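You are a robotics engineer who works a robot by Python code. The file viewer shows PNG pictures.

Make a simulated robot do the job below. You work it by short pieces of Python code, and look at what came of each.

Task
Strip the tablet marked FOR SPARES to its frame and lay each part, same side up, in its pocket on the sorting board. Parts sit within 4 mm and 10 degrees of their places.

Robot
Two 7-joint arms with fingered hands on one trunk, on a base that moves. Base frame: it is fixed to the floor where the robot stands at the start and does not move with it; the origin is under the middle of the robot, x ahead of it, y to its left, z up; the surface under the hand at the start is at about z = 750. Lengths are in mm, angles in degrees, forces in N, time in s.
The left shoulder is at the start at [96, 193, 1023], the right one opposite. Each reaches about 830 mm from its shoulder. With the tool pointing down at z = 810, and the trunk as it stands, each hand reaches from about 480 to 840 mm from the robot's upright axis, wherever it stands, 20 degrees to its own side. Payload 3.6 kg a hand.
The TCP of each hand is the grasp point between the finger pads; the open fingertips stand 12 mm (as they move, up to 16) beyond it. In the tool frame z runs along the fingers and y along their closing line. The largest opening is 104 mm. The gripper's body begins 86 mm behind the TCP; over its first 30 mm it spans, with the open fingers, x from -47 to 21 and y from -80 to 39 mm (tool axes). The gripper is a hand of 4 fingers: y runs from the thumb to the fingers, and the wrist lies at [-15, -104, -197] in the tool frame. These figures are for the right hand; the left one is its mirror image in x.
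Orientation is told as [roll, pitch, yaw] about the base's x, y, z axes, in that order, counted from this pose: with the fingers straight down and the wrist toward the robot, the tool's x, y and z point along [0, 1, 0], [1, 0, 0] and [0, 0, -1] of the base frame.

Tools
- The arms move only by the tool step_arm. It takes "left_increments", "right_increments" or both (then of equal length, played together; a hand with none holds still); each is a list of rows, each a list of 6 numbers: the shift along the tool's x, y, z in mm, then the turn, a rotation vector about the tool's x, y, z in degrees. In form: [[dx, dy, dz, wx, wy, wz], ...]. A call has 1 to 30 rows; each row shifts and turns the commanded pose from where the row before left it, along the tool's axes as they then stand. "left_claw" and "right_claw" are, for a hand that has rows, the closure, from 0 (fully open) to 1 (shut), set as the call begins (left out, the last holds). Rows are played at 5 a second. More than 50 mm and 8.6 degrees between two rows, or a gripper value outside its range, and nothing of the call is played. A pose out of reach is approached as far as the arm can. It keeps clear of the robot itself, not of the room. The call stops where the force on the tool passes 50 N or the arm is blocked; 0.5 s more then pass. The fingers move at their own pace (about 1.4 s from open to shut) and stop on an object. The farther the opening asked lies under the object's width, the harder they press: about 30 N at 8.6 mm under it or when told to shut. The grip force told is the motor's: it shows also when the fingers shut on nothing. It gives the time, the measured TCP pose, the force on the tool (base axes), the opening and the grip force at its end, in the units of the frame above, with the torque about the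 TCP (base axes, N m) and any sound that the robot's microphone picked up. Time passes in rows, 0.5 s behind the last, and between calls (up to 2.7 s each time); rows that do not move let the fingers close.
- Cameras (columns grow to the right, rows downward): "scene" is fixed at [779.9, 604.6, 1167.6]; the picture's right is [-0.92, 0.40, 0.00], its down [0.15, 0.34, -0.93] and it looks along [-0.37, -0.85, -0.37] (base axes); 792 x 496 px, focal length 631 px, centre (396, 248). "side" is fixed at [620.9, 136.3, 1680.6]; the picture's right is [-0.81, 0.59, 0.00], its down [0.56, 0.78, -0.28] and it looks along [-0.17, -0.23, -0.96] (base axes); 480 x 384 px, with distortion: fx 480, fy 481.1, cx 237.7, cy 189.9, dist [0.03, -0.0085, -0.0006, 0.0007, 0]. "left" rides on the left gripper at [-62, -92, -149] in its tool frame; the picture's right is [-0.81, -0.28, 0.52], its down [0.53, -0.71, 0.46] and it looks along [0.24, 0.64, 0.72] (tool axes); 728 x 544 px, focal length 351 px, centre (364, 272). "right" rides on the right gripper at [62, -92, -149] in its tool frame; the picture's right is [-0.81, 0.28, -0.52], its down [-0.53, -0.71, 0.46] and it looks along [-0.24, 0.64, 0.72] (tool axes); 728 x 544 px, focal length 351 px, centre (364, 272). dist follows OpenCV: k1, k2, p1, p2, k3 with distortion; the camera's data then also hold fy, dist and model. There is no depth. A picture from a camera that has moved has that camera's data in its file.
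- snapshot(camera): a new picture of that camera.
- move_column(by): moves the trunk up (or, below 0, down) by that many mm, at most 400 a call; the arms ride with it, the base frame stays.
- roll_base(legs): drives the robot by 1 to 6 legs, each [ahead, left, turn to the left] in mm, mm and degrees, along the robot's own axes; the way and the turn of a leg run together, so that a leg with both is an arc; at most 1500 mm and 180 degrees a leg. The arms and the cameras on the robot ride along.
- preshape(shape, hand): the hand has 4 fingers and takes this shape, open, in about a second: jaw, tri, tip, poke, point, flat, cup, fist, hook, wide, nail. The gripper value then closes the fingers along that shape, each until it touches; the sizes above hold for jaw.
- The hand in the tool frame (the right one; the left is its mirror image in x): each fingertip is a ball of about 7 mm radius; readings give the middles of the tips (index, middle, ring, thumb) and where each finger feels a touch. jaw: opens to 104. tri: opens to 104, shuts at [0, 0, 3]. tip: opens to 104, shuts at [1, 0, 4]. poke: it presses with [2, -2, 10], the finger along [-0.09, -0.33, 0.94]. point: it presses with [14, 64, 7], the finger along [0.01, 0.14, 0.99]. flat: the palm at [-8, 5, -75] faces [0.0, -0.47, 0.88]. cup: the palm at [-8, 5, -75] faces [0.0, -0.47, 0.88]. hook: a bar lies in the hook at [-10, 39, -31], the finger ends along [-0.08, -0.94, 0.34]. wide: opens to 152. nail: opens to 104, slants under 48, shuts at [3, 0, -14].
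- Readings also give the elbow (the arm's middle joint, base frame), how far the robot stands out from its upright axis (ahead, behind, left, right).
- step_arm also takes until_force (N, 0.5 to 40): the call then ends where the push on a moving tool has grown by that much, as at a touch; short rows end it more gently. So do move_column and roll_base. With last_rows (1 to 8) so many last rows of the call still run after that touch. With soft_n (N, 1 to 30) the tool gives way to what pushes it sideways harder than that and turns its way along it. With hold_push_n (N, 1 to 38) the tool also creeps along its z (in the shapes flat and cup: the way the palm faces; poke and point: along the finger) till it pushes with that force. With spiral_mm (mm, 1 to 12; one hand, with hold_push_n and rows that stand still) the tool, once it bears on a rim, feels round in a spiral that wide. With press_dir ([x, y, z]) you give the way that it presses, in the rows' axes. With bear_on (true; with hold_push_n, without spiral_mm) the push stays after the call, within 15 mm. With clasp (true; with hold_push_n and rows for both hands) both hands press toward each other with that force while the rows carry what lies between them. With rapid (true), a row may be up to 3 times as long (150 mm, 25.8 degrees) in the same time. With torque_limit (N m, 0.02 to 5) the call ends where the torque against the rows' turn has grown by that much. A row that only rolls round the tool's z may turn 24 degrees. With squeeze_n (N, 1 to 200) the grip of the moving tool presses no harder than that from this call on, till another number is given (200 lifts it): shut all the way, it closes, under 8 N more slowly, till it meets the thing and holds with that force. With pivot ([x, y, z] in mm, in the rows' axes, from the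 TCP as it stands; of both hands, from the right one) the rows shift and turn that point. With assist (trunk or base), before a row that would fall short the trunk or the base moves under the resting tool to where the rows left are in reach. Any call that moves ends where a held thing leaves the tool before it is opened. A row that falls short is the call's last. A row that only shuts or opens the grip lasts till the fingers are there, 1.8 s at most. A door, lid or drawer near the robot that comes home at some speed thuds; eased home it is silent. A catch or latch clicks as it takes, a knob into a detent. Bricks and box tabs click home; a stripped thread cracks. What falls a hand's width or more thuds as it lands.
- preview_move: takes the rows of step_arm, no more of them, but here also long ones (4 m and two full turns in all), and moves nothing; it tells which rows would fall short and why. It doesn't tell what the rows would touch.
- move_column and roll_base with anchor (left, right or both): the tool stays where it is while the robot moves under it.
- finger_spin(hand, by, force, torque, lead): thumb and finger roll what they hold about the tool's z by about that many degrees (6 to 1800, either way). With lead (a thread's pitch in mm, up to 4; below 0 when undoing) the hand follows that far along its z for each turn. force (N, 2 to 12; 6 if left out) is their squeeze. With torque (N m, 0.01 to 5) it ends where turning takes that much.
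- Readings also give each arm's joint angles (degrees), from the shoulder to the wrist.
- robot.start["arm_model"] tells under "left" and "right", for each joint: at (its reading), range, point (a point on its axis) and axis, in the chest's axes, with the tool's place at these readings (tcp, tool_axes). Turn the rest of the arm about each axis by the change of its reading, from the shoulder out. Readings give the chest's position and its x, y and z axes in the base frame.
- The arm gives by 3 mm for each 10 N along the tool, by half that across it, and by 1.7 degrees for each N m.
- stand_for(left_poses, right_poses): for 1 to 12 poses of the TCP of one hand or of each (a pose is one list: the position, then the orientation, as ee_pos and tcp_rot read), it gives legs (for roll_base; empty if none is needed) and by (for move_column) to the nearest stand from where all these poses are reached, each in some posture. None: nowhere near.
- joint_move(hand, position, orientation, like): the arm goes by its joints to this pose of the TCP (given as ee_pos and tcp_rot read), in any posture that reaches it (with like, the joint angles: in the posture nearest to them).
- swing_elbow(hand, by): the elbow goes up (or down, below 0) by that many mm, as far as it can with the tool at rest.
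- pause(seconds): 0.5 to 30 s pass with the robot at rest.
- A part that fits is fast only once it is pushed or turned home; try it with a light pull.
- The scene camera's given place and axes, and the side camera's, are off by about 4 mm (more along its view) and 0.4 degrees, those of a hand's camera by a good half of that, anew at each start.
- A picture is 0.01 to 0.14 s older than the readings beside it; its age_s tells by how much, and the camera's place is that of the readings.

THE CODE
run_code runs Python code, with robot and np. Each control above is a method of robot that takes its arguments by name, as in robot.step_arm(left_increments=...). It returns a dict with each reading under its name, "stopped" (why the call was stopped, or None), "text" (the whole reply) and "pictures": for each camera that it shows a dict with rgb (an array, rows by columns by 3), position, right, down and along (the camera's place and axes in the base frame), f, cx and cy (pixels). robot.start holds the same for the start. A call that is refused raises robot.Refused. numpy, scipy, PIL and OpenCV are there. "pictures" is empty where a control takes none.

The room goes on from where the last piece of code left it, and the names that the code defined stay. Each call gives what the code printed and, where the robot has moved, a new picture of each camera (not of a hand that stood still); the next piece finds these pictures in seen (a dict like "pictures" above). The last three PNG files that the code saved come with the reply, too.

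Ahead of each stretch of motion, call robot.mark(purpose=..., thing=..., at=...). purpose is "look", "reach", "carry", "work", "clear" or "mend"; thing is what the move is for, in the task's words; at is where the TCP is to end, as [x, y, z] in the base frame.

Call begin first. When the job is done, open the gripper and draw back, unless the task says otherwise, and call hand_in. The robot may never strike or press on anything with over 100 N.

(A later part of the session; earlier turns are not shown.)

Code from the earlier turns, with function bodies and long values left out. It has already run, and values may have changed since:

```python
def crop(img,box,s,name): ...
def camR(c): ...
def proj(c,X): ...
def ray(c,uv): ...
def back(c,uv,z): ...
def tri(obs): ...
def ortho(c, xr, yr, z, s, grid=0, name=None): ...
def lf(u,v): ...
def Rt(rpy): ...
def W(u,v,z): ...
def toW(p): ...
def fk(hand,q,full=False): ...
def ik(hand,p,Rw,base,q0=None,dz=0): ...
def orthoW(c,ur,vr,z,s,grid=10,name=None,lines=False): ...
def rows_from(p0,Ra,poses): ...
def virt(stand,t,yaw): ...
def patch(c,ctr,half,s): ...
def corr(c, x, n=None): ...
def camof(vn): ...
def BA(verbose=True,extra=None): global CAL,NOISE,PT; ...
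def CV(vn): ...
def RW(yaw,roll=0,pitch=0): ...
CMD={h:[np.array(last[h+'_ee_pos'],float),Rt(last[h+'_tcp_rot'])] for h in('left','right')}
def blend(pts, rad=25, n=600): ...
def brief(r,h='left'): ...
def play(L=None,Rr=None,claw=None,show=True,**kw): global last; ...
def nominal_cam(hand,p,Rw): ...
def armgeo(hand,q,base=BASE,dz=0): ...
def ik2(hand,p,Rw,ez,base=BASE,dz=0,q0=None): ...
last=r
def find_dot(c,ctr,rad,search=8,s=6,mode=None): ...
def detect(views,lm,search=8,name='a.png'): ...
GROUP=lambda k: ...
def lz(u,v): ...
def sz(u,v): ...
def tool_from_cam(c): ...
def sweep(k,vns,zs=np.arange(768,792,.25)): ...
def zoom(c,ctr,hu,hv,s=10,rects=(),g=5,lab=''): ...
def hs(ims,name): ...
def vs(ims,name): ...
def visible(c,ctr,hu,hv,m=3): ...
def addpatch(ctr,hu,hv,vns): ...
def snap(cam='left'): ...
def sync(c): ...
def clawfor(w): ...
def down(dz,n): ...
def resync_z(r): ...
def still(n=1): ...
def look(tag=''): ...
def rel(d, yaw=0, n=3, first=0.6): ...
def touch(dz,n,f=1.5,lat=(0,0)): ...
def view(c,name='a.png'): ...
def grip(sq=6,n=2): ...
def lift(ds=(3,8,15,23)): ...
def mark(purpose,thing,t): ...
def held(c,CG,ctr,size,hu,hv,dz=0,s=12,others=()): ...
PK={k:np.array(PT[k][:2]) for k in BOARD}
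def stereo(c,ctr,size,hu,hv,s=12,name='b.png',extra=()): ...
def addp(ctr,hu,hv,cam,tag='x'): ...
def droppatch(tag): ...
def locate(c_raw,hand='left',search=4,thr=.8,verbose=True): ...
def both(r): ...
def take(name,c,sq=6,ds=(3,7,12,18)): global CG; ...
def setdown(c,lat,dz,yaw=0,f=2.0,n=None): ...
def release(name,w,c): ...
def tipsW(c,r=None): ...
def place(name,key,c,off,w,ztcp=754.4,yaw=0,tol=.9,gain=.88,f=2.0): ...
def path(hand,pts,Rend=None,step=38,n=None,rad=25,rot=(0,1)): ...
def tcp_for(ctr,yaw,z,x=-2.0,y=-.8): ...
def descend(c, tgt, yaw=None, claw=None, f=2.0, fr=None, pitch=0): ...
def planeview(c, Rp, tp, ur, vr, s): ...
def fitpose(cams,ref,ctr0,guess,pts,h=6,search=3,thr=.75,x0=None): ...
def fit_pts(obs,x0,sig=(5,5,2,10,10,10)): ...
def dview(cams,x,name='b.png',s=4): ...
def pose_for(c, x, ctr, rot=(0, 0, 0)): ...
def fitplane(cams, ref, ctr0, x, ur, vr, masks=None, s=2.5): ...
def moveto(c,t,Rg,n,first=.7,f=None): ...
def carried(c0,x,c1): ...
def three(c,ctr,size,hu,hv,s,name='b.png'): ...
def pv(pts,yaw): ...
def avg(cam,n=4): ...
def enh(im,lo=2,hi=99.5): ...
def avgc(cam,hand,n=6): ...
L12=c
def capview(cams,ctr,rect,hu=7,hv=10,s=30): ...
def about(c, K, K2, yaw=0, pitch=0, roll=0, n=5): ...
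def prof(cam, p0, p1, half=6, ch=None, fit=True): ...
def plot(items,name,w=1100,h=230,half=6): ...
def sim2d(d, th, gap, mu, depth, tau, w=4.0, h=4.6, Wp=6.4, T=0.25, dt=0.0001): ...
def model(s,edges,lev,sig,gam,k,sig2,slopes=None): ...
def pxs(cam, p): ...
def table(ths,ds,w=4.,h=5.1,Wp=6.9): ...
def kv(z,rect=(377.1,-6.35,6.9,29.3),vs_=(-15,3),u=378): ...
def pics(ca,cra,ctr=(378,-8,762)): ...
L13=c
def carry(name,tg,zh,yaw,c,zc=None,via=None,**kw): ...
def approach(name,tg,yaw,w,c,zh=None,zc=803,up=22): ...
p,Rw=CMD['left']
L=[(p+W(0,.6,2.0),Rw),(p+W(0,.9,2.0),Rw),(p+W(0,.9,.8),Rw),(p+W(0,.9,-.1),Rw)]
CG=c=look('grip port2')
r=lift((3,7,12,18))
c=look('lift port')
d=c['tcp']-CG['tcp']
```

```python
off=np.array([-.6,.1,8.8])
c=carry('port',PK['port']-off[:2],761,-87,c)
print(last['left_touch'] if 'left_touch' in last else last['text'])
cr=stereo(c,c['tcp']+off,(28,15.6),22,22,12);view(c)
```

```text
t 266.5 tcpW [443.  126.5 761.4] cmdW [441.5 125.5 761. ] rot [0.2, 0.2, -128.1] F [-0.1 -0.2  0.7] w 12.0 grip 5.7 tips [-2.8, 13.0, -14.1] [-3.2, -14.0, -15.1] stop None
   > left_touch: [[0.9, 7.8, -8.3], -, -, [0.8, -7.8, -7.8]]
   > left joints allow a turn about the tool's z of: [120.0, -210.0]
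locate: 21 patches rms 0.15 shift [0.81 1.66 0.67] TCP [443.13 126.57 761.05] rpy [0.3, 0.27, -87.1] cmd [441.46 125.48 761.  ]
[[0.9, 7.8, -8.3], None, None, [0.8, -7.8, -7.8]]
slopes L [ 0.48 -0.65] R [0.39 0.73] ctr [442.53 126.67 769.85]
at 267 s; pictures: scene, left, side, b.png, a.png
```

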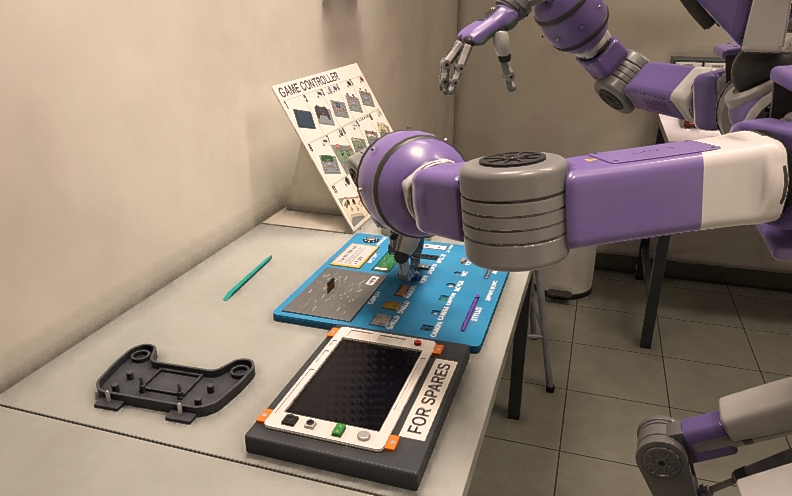

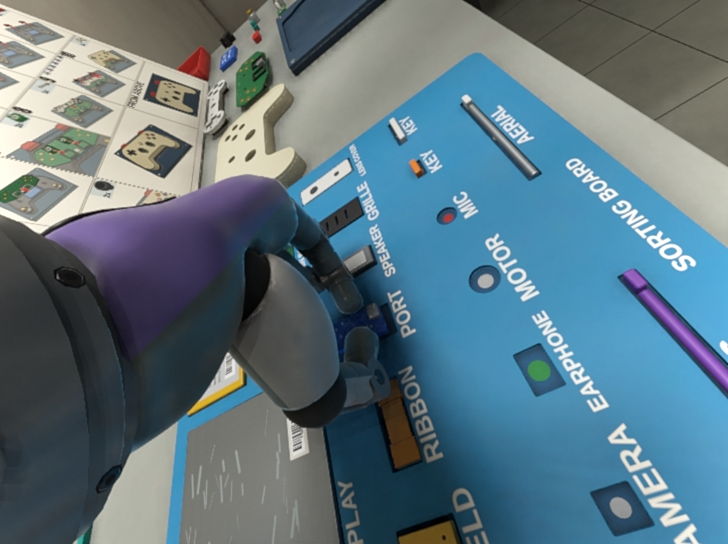

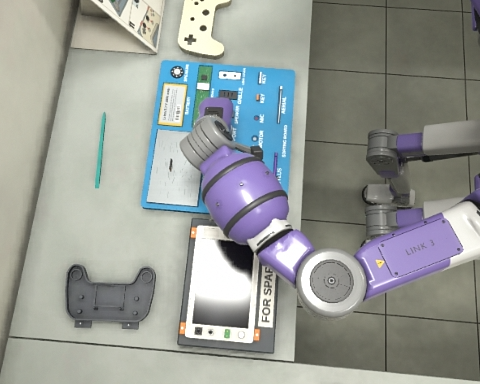

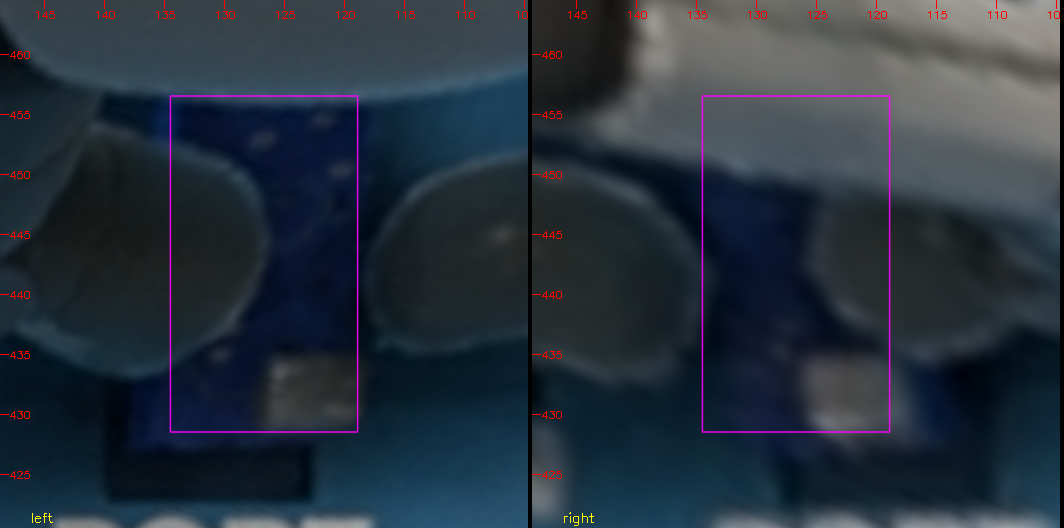

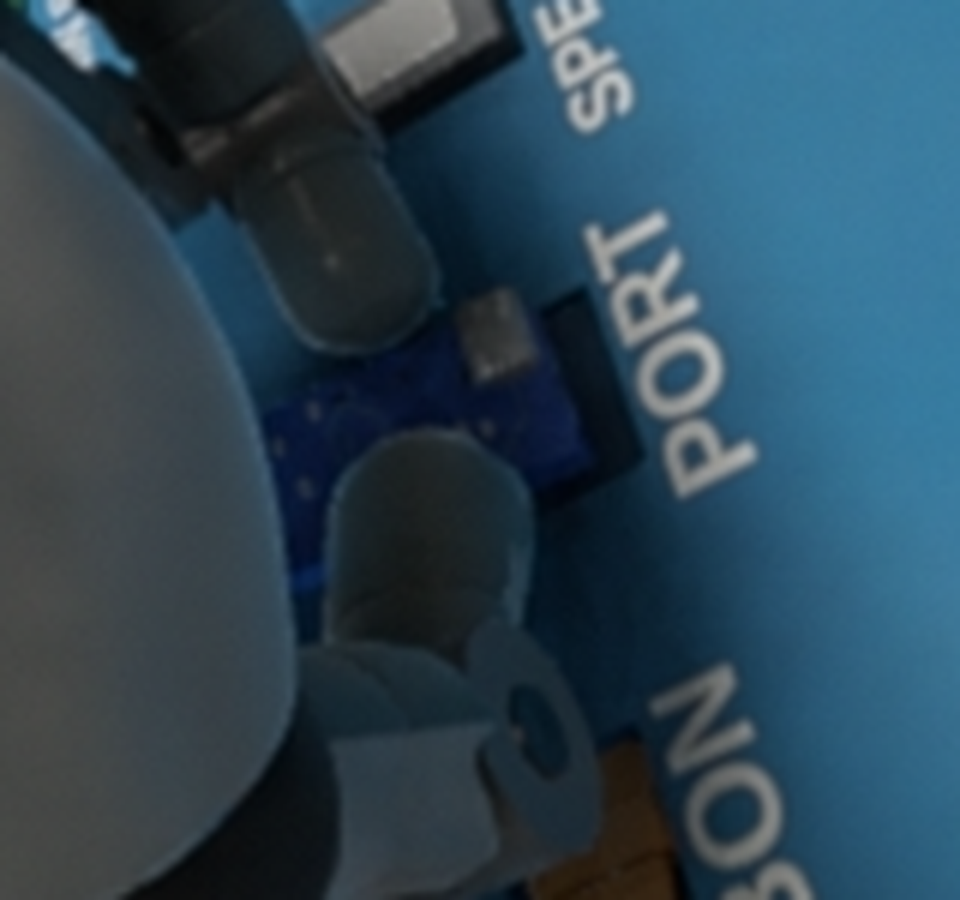

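```python
off=np.array([-.6,-.1,8.8])
c=place('port','port',c,off,17.5,754.4,0,.9,1.0)
cr=stereo(c,(*PK['port'],761.3),(28,15.6),22,22,12);view(c)
```

```text
t 268.5 tcpW [440.8 125.  754.9] cmdW [439.8 124.6 753.9] rot [0.2, 0.2, -128.0] F [-1.   0.4  0.4] w 12.0 grip 5.9 tips [-2.8, 13.0, -14.1] [-3.2, -14.0, -15.1] stop None
   > left_touch: [[0.4, 9.3, -8.1], -, -, [1.0, -8.1, -8.7]]
   > left joints allow a turn about the tool's z of: [120.0, -200.0]
locate: 15 patches rms 0.19 shift [-0.24  1.59 -1.76] TCP [440.71 125.91 754.15] rpy [0.29, 0.19, -87.08] cmd [439.79 124.59 753.95]
err [-0.75  0.23]
t 269.4 tcpW [440.8 125.  754.9] cmdW [439.8 124.6 753.9] rot [0.2, 0.2, -128.1] F [ 0.3 -0.2  0.2] w 16.2 grip 0.0 tips [-3.0, 14.9, -13.9] [-3.0, -16.3, -14.8] stop None
   > left_mean force: [-0.34, -0.02, 0.29]
   > left_touch: [[-5.8, 19.1, -6.9], -, -, -]
   > left joints allow a turn about the tool's z of: [120.0, -200.0]
locate: 15 patches rms 0.19 shift [-0.17  1.59 -1.74] TCP [440.82 125.9  754.19] rpy [0.31, 0.19, -87.1] cmd [439.79 124.59 753.95]
slopes L [ 0.48 -0.65] R [0.38 0.71] ctr [440.86 125.58 761.3 ]
at 269 s; pictures: scene, left, side, b.png, a.png
```

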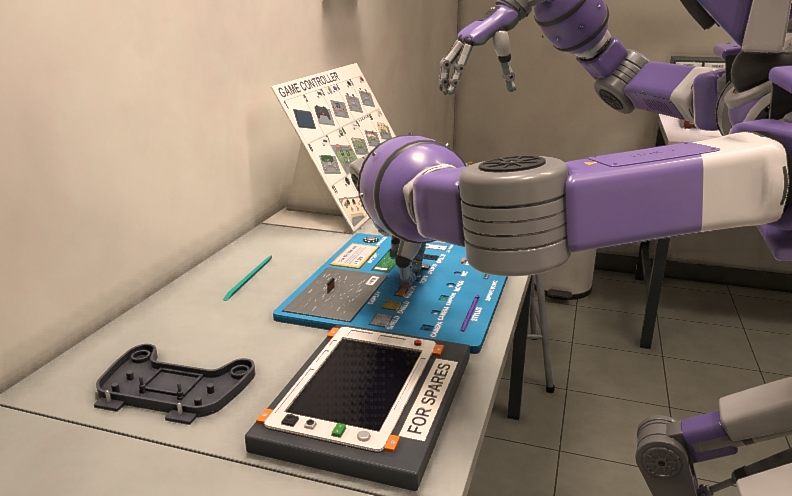

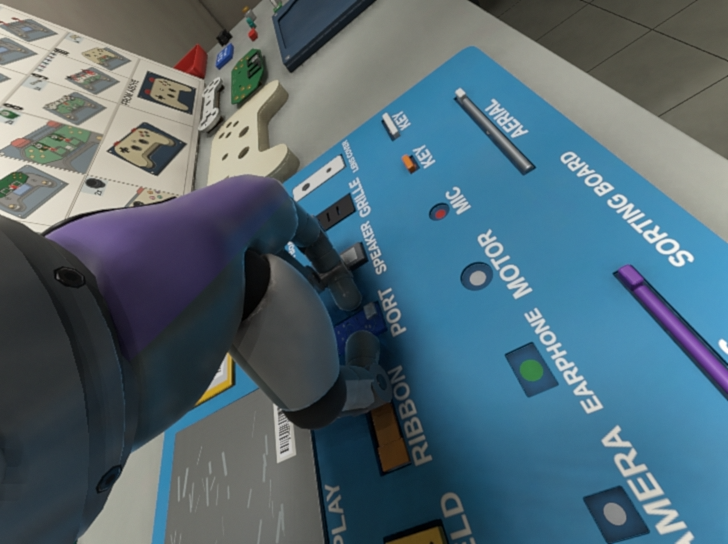

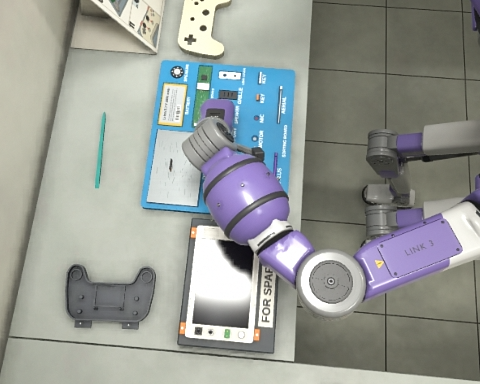

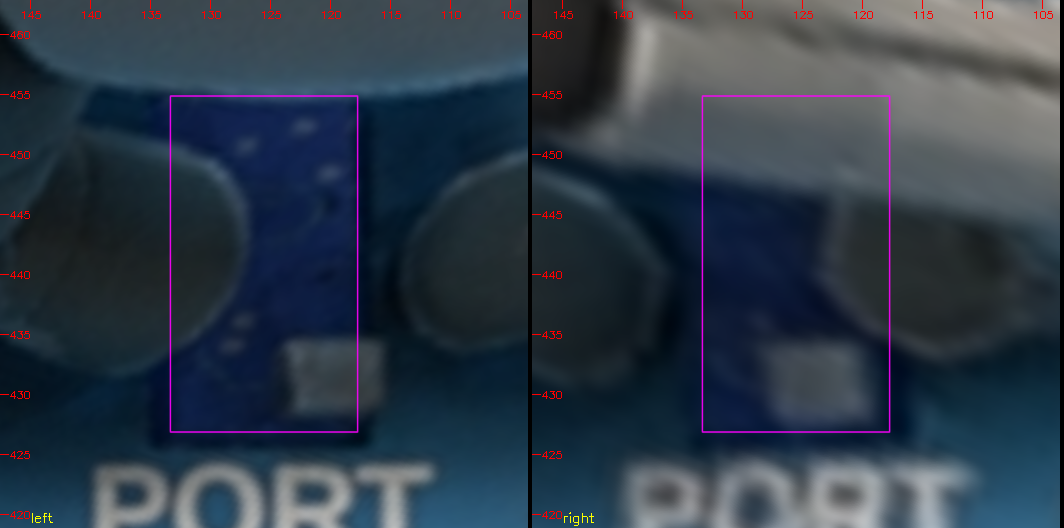

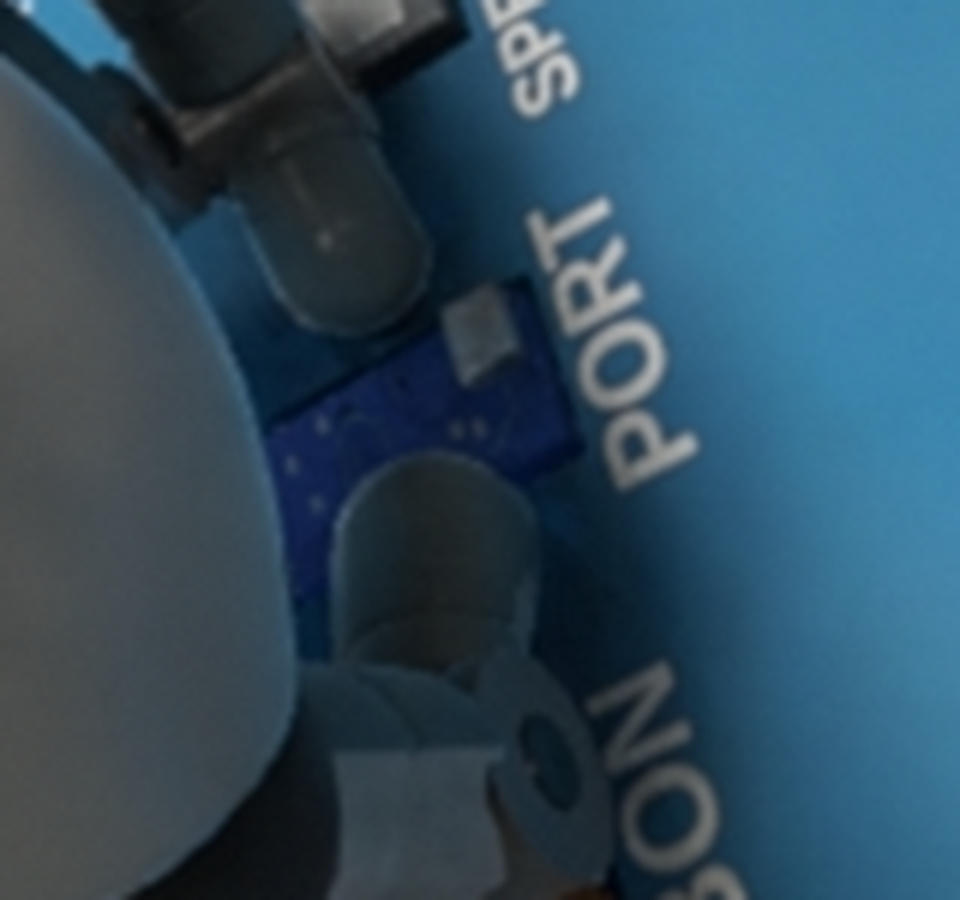

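```python
droppatch('mic')
ctr=np.array((370.4,338.4,779.8));tg=tcp_for(ctr,-87,770.5,-2.5,-.6);print(tg)
c=approach('mic',tg,-87,13.0,c,zh=777,zc=795,up=16)
cr=three(c,ctr,(9,),14,14,12)
hs([zoom(x,ctr,14,14,12,[(*ctr[:2],9)],lab=n) for x,n in ((L13,'L13'),(L12,'L12'),(CG,'CG'))],'c.png')
```

```text
(np.float64(372.92797541063214), np.float64(337.9316621697546), 770.5)
t 272.0 tcpW [373.6 336.5 777.6] cmdW [372.9 337.9 777. ] rot [0.1, 0.0, -128.0] F [ 0.3 -0.4  0.6] w 11.3 grip 0.1 tips [-3.6, 14.0, -12.8] [-2.8, -13.5, -14.9] stop None
   > left joints allow a turn about the tool's z of: [140.0, -190.0]
[119.2, 67.7, -88.9, 99.5, 118.9, -65.0, -63.6] [ 124.  573. 1003.]
locate: 23 patches rms 0.08 shift [ 0.61  1.11 -0.37] TCP [373.01 337.44 777.31] rpy [-0.0, 0.01, -87.0] cmd [372.93 337.93 777.  ]
slopes [[0.44, -0.62], [0.21, 1.3], [0.45, -1.64], [-0.01, -0.19]] [370.4 338.4 779.8]
at 272 s; pictures: scene, left, side, b.png, c.png
```

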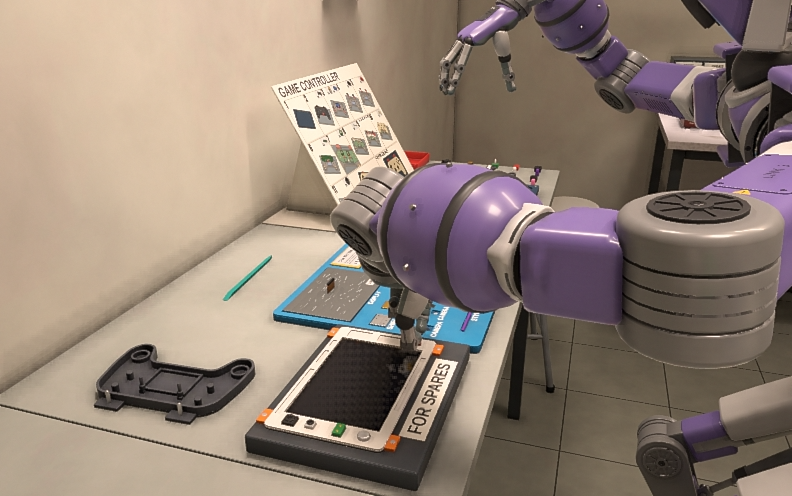

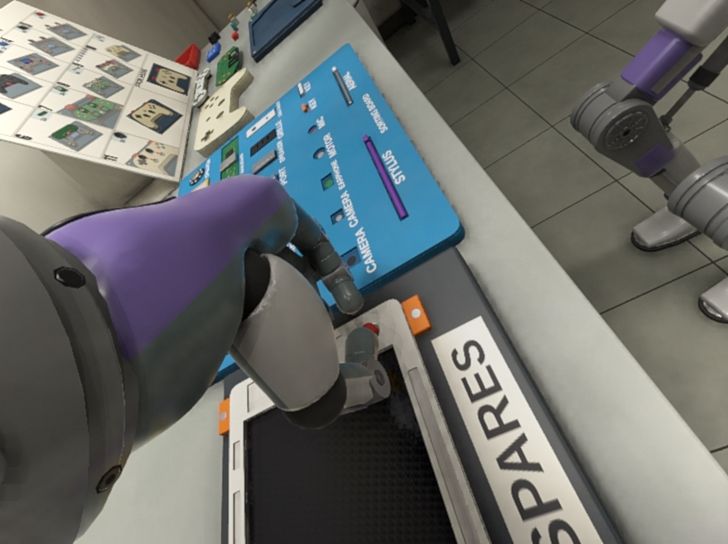

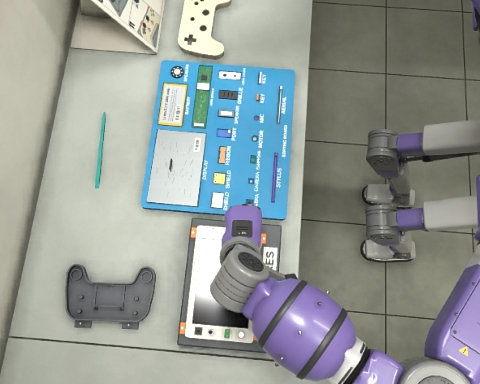

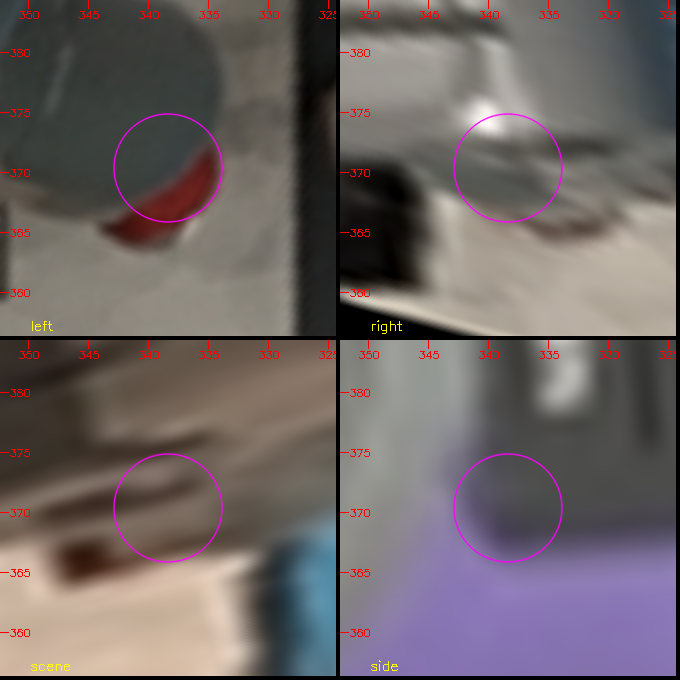

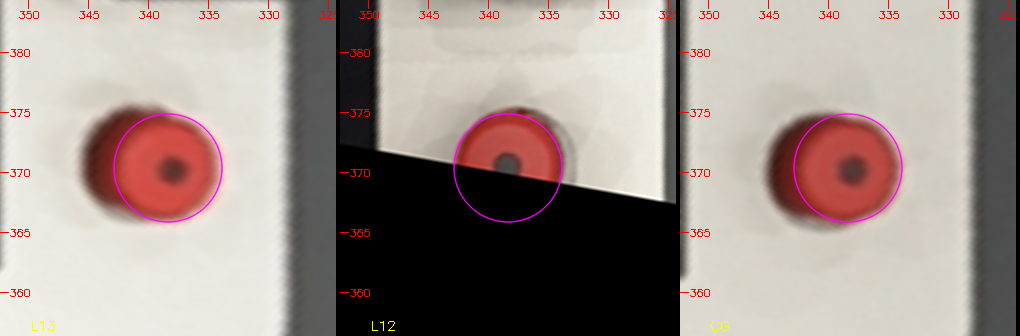

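```python
ctr=np.array((370.2,338.3,779.8));tg=(372.7,337.7,770.4)
r=descend(c,tg,-87,f=2.0,fr=[.25,.55,.8,.93,1]);c=look('down mic')
print(c['tcp']-np.array(tg))
if np.abs(c['tcp']-np.array(tg)).max()<1.0:
    c=take('mic',c,6,(3,7,12,18))
    d=c['tcp']-CG['tcp'];view(c)
    cr=three(c,ctr+d,(8.8,),14,14,12)
```

```text
t 273.1 tcpW [372.4 336.  770.7] cmdW [372.6 338.  770.3] rot [0.1, 0.0, -128.0] F [0.2 0.3 0.9] w 11.4 grip 0.0 tips [-2.6, 13.0, -12.6] [-2.8, -13.5, -14.9] stop None
   > left_touch: [[-6.0, 10.1, -6.4], -, -, -]
   > left joints allow a turn about the tool's z of: [140.0, -190.0]
locate: 21 patches rms 0.1 shift [-0.13  1.24 -0.64] TCP [372.42 337.   769.98] rpy [0.07, -0.09, -86.98] cmd [372.64 338.04 770.28]
[-0.28480646 -0.69701658 -0.41516745]
t 274.4 tcpW [371.8 336.2 770.5] cmdW [372.6 338.  770.3] rot [0.1, 0.0, -128.0] F [ 0.5 -1.6  1.1] w 4.8 grip 5.6 tips [-3.9, 8.2, -14.1] [-3.1, -11.8, -16.0] stop None
   > left_mean force: [-0.6, -0.46, 0.89]
   > left_touch: [[-3.3, 3.0, -7.9], -, -, [-2.3, -6.3, -9.3]]
   > left joints allow a turn about the tool's z of: [140.0, -190.0]
locate: 21 patches rms 0.1 shift [-0.18  1.29 -0.63] TCP [371.79 337.21 769.72] rpy [0.05, -0.06, -87.01] cmd [372.64 338.04 770.28]
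t 275.7 tcpW [371.8 337.9 788.6] cmdW [372.6 338.  788.3] rot [0.1, 0.0, -128.0] F [ 0.8  0.7 -0.1] w 3.1 grip 6.2 tips [-3.9, 7.8, -14.3] [-2.1, -12.1, -13.6] stop None
   > left_touch: [[-1.7, 2.2, -8.2], -, -, [-1.7, -6.6, -7.9]]
   > left joints allow a turn about the tool's z of: [140.0, -190.0]
locate: 26 patches rms 0.08 shift [1.93 0.64 0.01] TCP [372.41 338.67 787.14] rpy [-0.01, -0.03, -86.98] cmd [372.64 338.04 788.28]
slopes [[0.47, -0.66], [0.22, 1.36], [0.48, -1.71], [-0.01, -0.2]] [370.82 339.76 797.21]
at 276 s; pictures: scene, left, side, a.png, b.png
```

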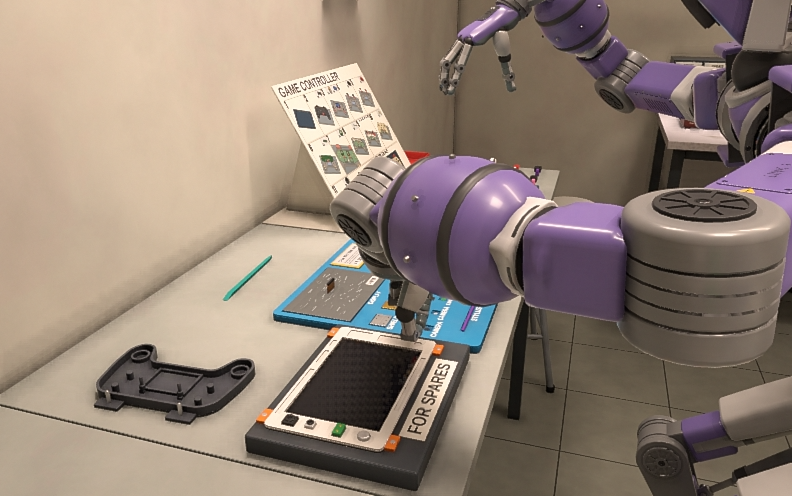

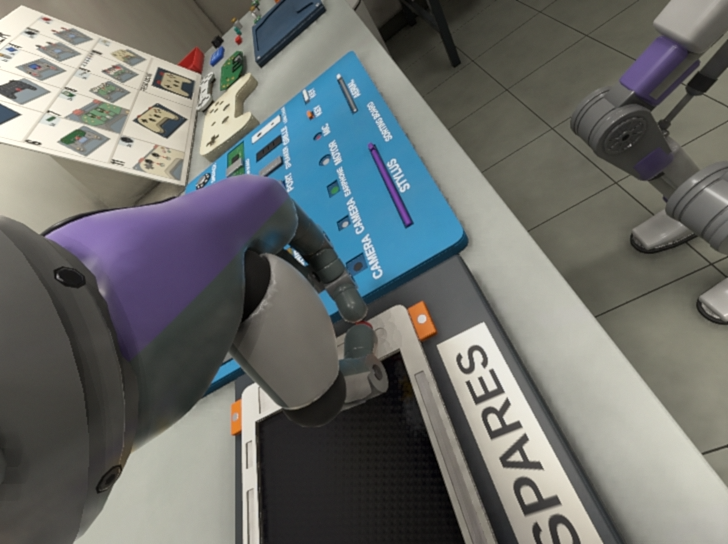

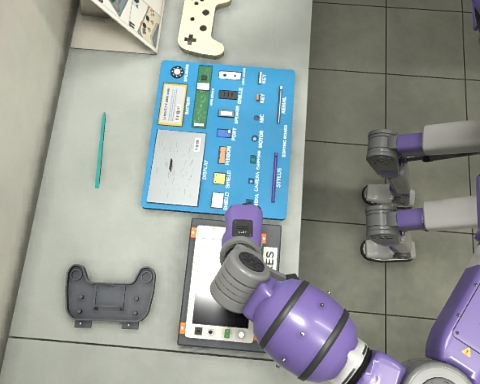

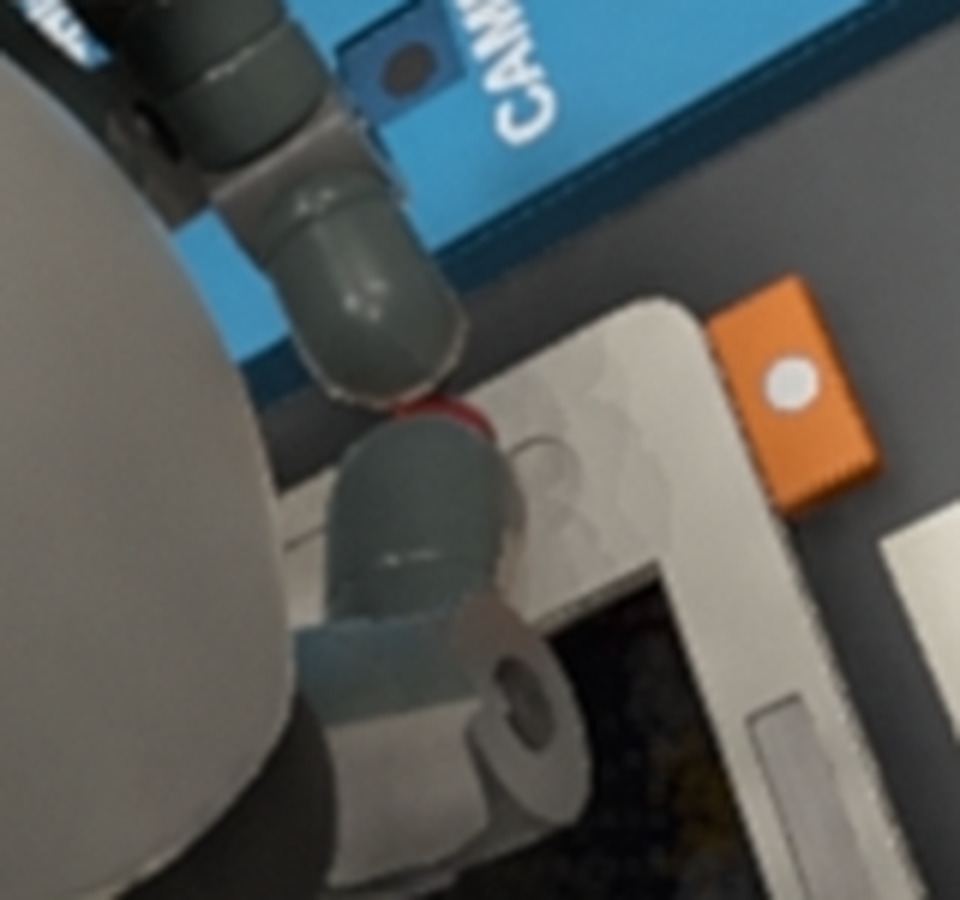

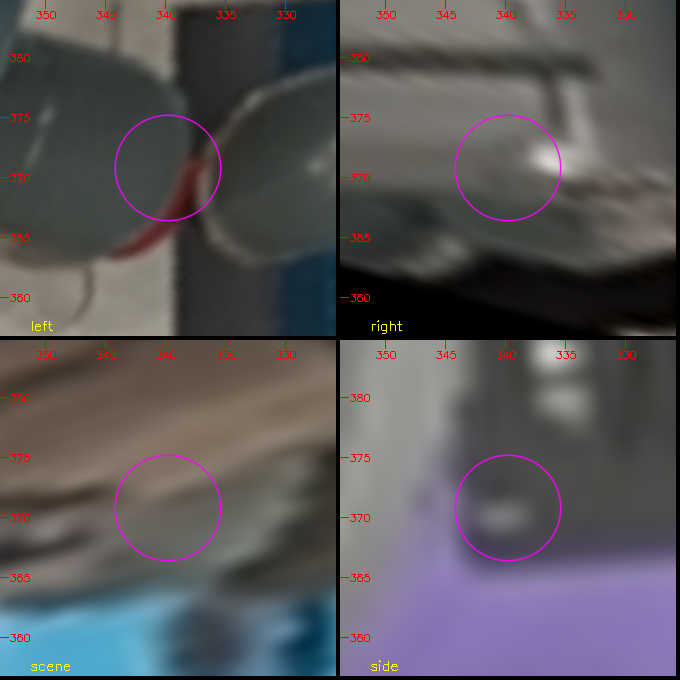

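```python
off=np.array([-1.8,2.1,9.5])
c=carry('mic',PK['mic']-off[:2],760,-87,c,squeeze_n=5)
cr=three(c,c['tcp']+off,(8.8,),14,14,12);view(c)
```

```text
t 278.5 tcpW [379.5  82.8 759.2] cmdW [378.7  83.5 760. ] rot [0.1, 0.1, -128.0] F [0.  0.4 0.2] w 3.3 grip 4.9 tips [-3.3, 7.2, -13.3] [-3.1, -11.4, -15.3] stop None
   > left_touch: [[-2.0, 2.5, -6.8], -, -, [-0.2, -7.7, -7.1]]
   > left joints allow a turn about the tool's z of: [150.0, -180.0]
locate: 9 patches rms 0.18 shift [ 0.22  0.86 -1.44] TCP [379.07  82.98 759.94] rpy [0.0, 0.02, -87.07] cmd [378.73  83.47 760.  ]
slopes [[0.47, -0.65], [0.22, 0.62], [0.46, -2.23], [-0.0, -0.47]] [377.27  85.08 769.44]
at 279 s; pictures: scene, left, side, b.png, a.png
```

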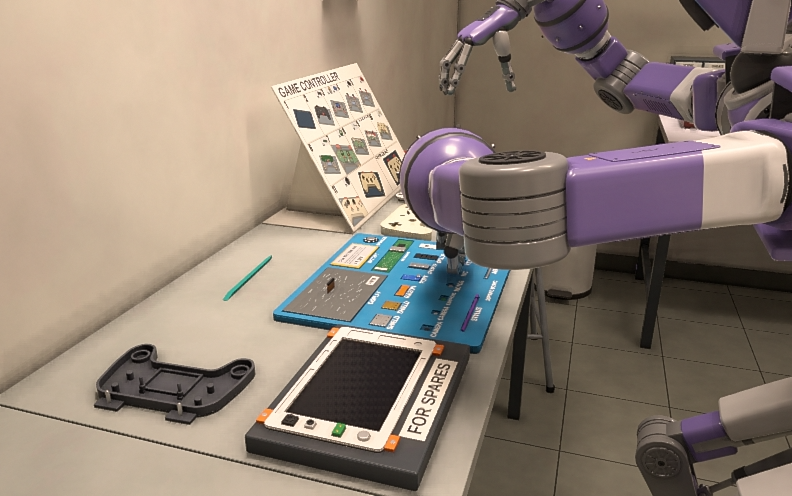

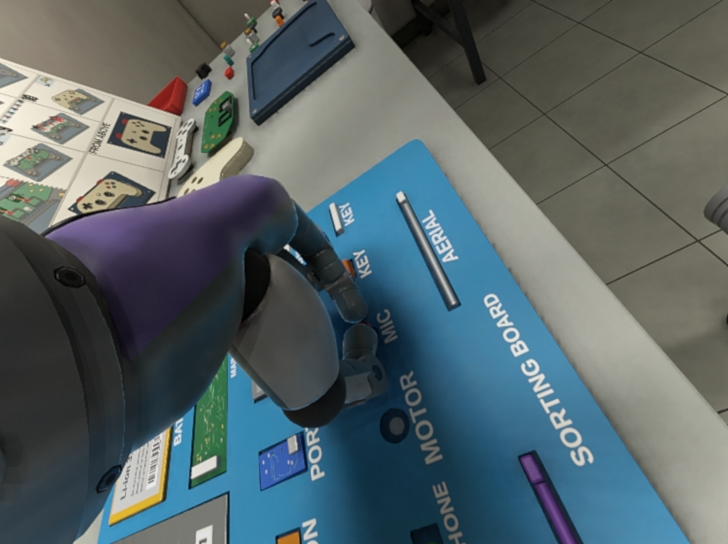

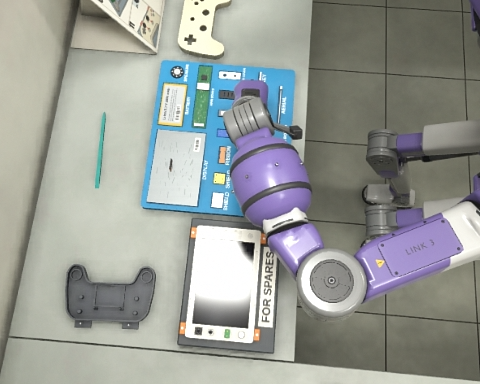

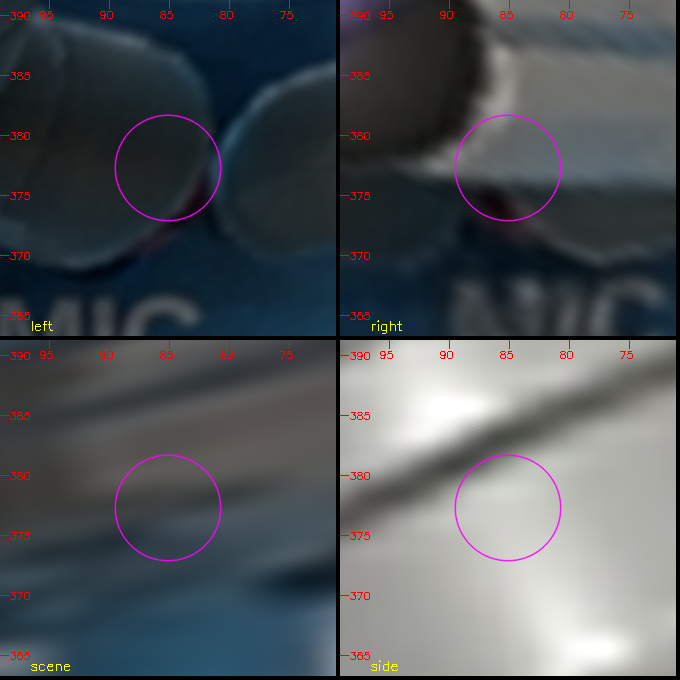

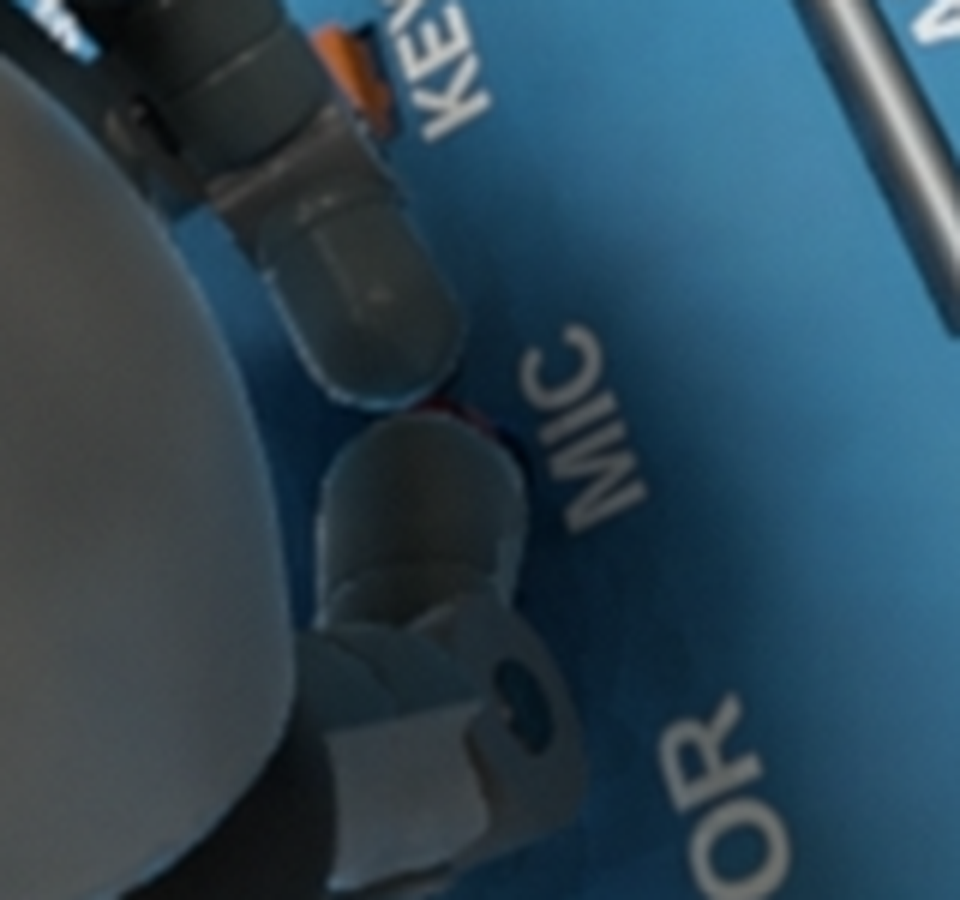

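```python
off=np.array([-1.7,2.1,9.5])
c=place('mic','mic',c,off,10.5,754.5,0,.9,1.0)
cr=three(c,(*PK['mic'],763.1),(8.8,),14,14,12);view(c)
```

```text
t 280.4 tcpW [378.6  83.7 756.1] cmdW [378.3  84.  754.2] rot [0.1, 0.0, -128.0] F [0.6 0.1 2.1] w 3.5 grip 4.3 tips [-3.3, 7.2, -13.3] [-3.1, -11.4, -15.3] stop None
   > left_touch: [[-1.4, 1.6, -8.4], -, -, [-1.2, -7.4, -7.7]]
   > left joints allow a turn about the tool's z of: [150.0, -180.0]
locate: 9 patches rms 0.19 shift [ 2.13  0.46 -0.27] TCP [378.94  82.93 755.46] rpy [0.04, -0.06, -87.05] cmd [378.29  83.96 754.16]
err [ 0.31 -0.54]
t 281.5 tcpW [378.9  82.5 754. ] cmdW [378.3  84.  754.2] rot [0.1, 0.0, -128.0] F [0.5 0.5 0.1] w 8.4 grip 0.0 tips [-3.1, 11.2, -13.4] [-2.4, -13.4, -14.5] stop None
   > left_mean force: [0.2, -0.07, 0.48]
   > left joints allow a turn about the tool's z of: [150.0, -180.0]
locate: 9 patches rms 0.18 shift [0.82 1.45 0.21] TCP [378.81  82.98 754.63] rpy [0.03, -0.06, -87.06] cmd [378.29  83.96 754.16]
slopes [[0.46, -0.64], [0.22, 0.61], [0.45, -2.19], [-0.0, -0.47]] [376.93  85.57 763.1 ]
at 282 s; pictures: scene, left, side, b.png, a.png
```

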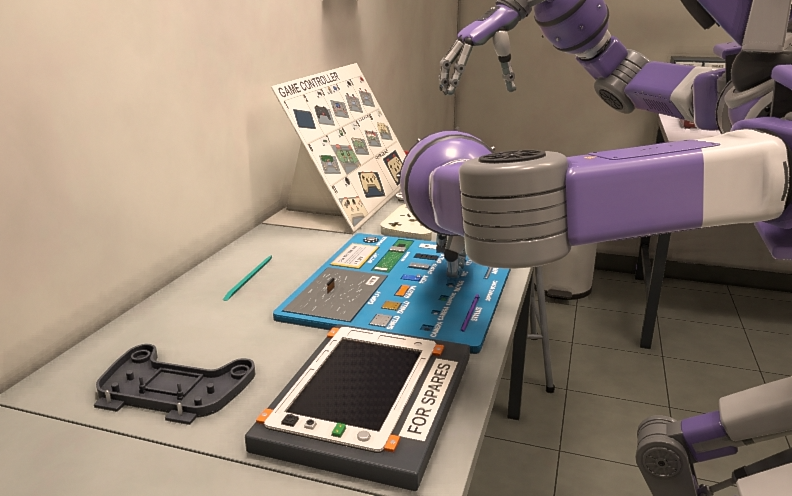

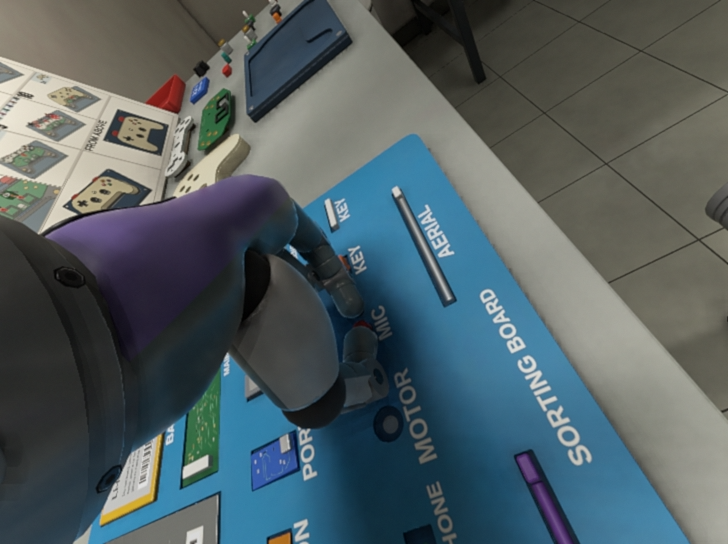

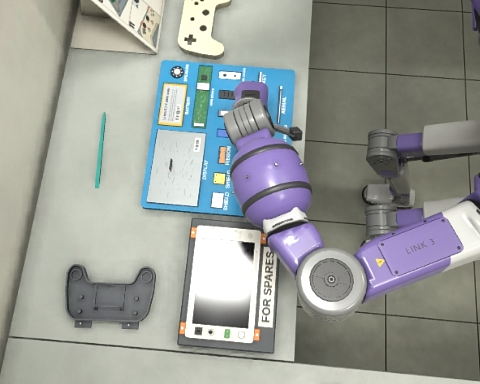

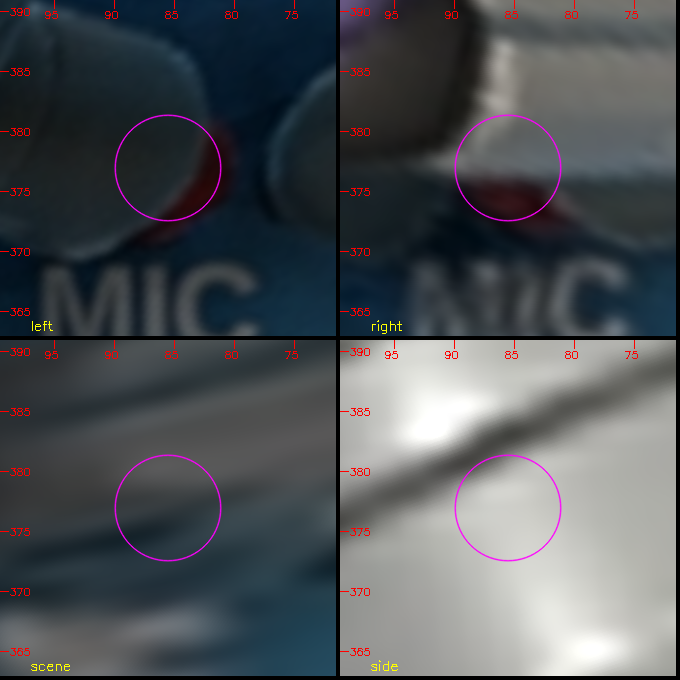

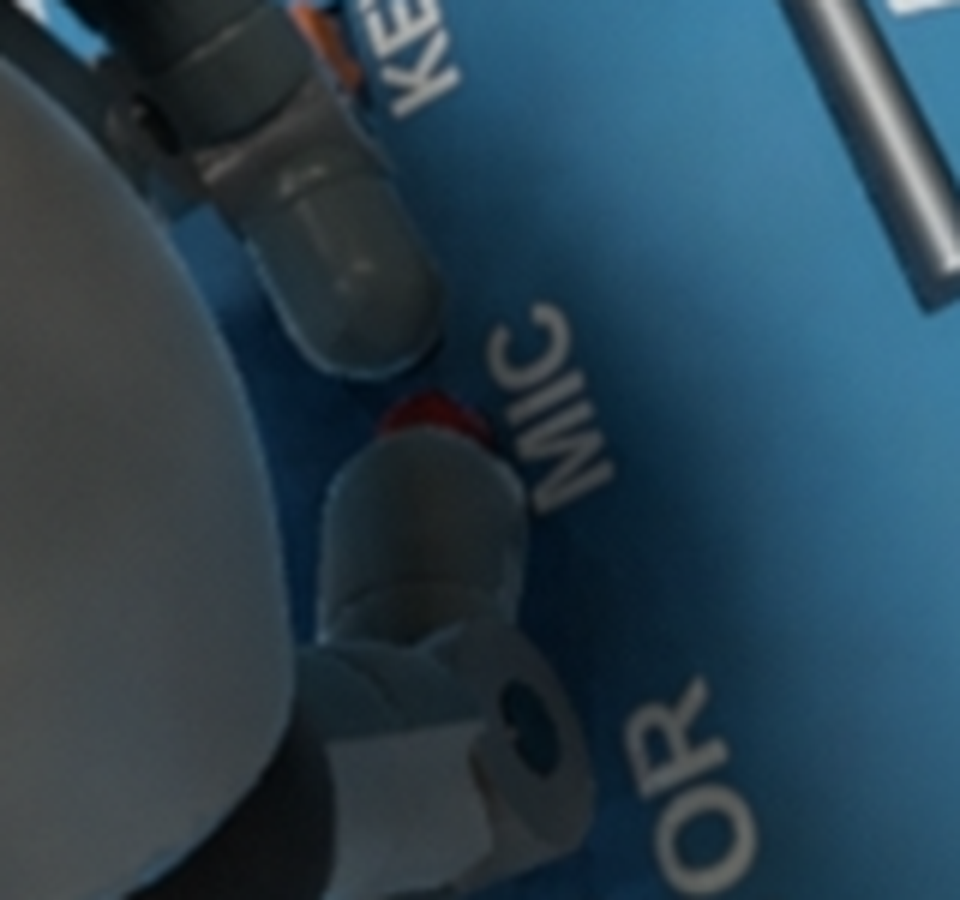

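```python
def vis(x,p):
    d=W(*p)-np.array(x['position']);z=d@np.array(x['along'])
    if z<=0: return None
    px=x['cx']+x['f']*(d@np.array(x['right']))/z;py=x['cy']+x['f']*(d@np.array(x['down']))/z
    h,w=x['rgb'].shape[:2]
    return (round(px),round(py),round(z)) if 0<px<w and 0<py<h else None
V_={n:globals()[n] for n in ('L4','L5','L7','L10','L11','L12','L13') if n in globals()}
V_['left2']=CV('left2');V_['scene']=corr(snap('scene'),CAL['scene']);V_['side']=corr(snap('side'),CAL['side'])
for n,x in V_.items():
    print(n,vis(x,(410,519,780)),((np.array((410,519))-toW(x['position'])[:2])/(x['position'][2]-780)).round(2))
rs=[(450.1,519.1,12.5,12.5),(428.1,519.1,8.5,8.5),(397.8,519.1,9,14),(372,519.1,12)]
ims=[zoom(V_[n],(411,519,780),52,15,8,rs,lab=n) for n in V_ if vis(V_[n],(410,519,780))]
hs(ims,'b.png')
```

```text
L4 (303, 434, 168) [0.43 0.75]
L5 None [0.49 0.4 ]
L7 (293, 354, 194) [0.94 0.45]
L10 (234, 429, 192) [0.57 1.05]
L11 (225, 340, 246) [1.   1.09]
L12 (198, 526, 188) [0.19 1.28]
L13 None [0.05 0.42]
left2 (429, 320, 196) [ 0.19 -0.56]
scene (327, 426, 611) [ 0.56 -1.18]
side (220, 333, 864) [0.03 0.01]
at 282 s; pictures: b.png
```

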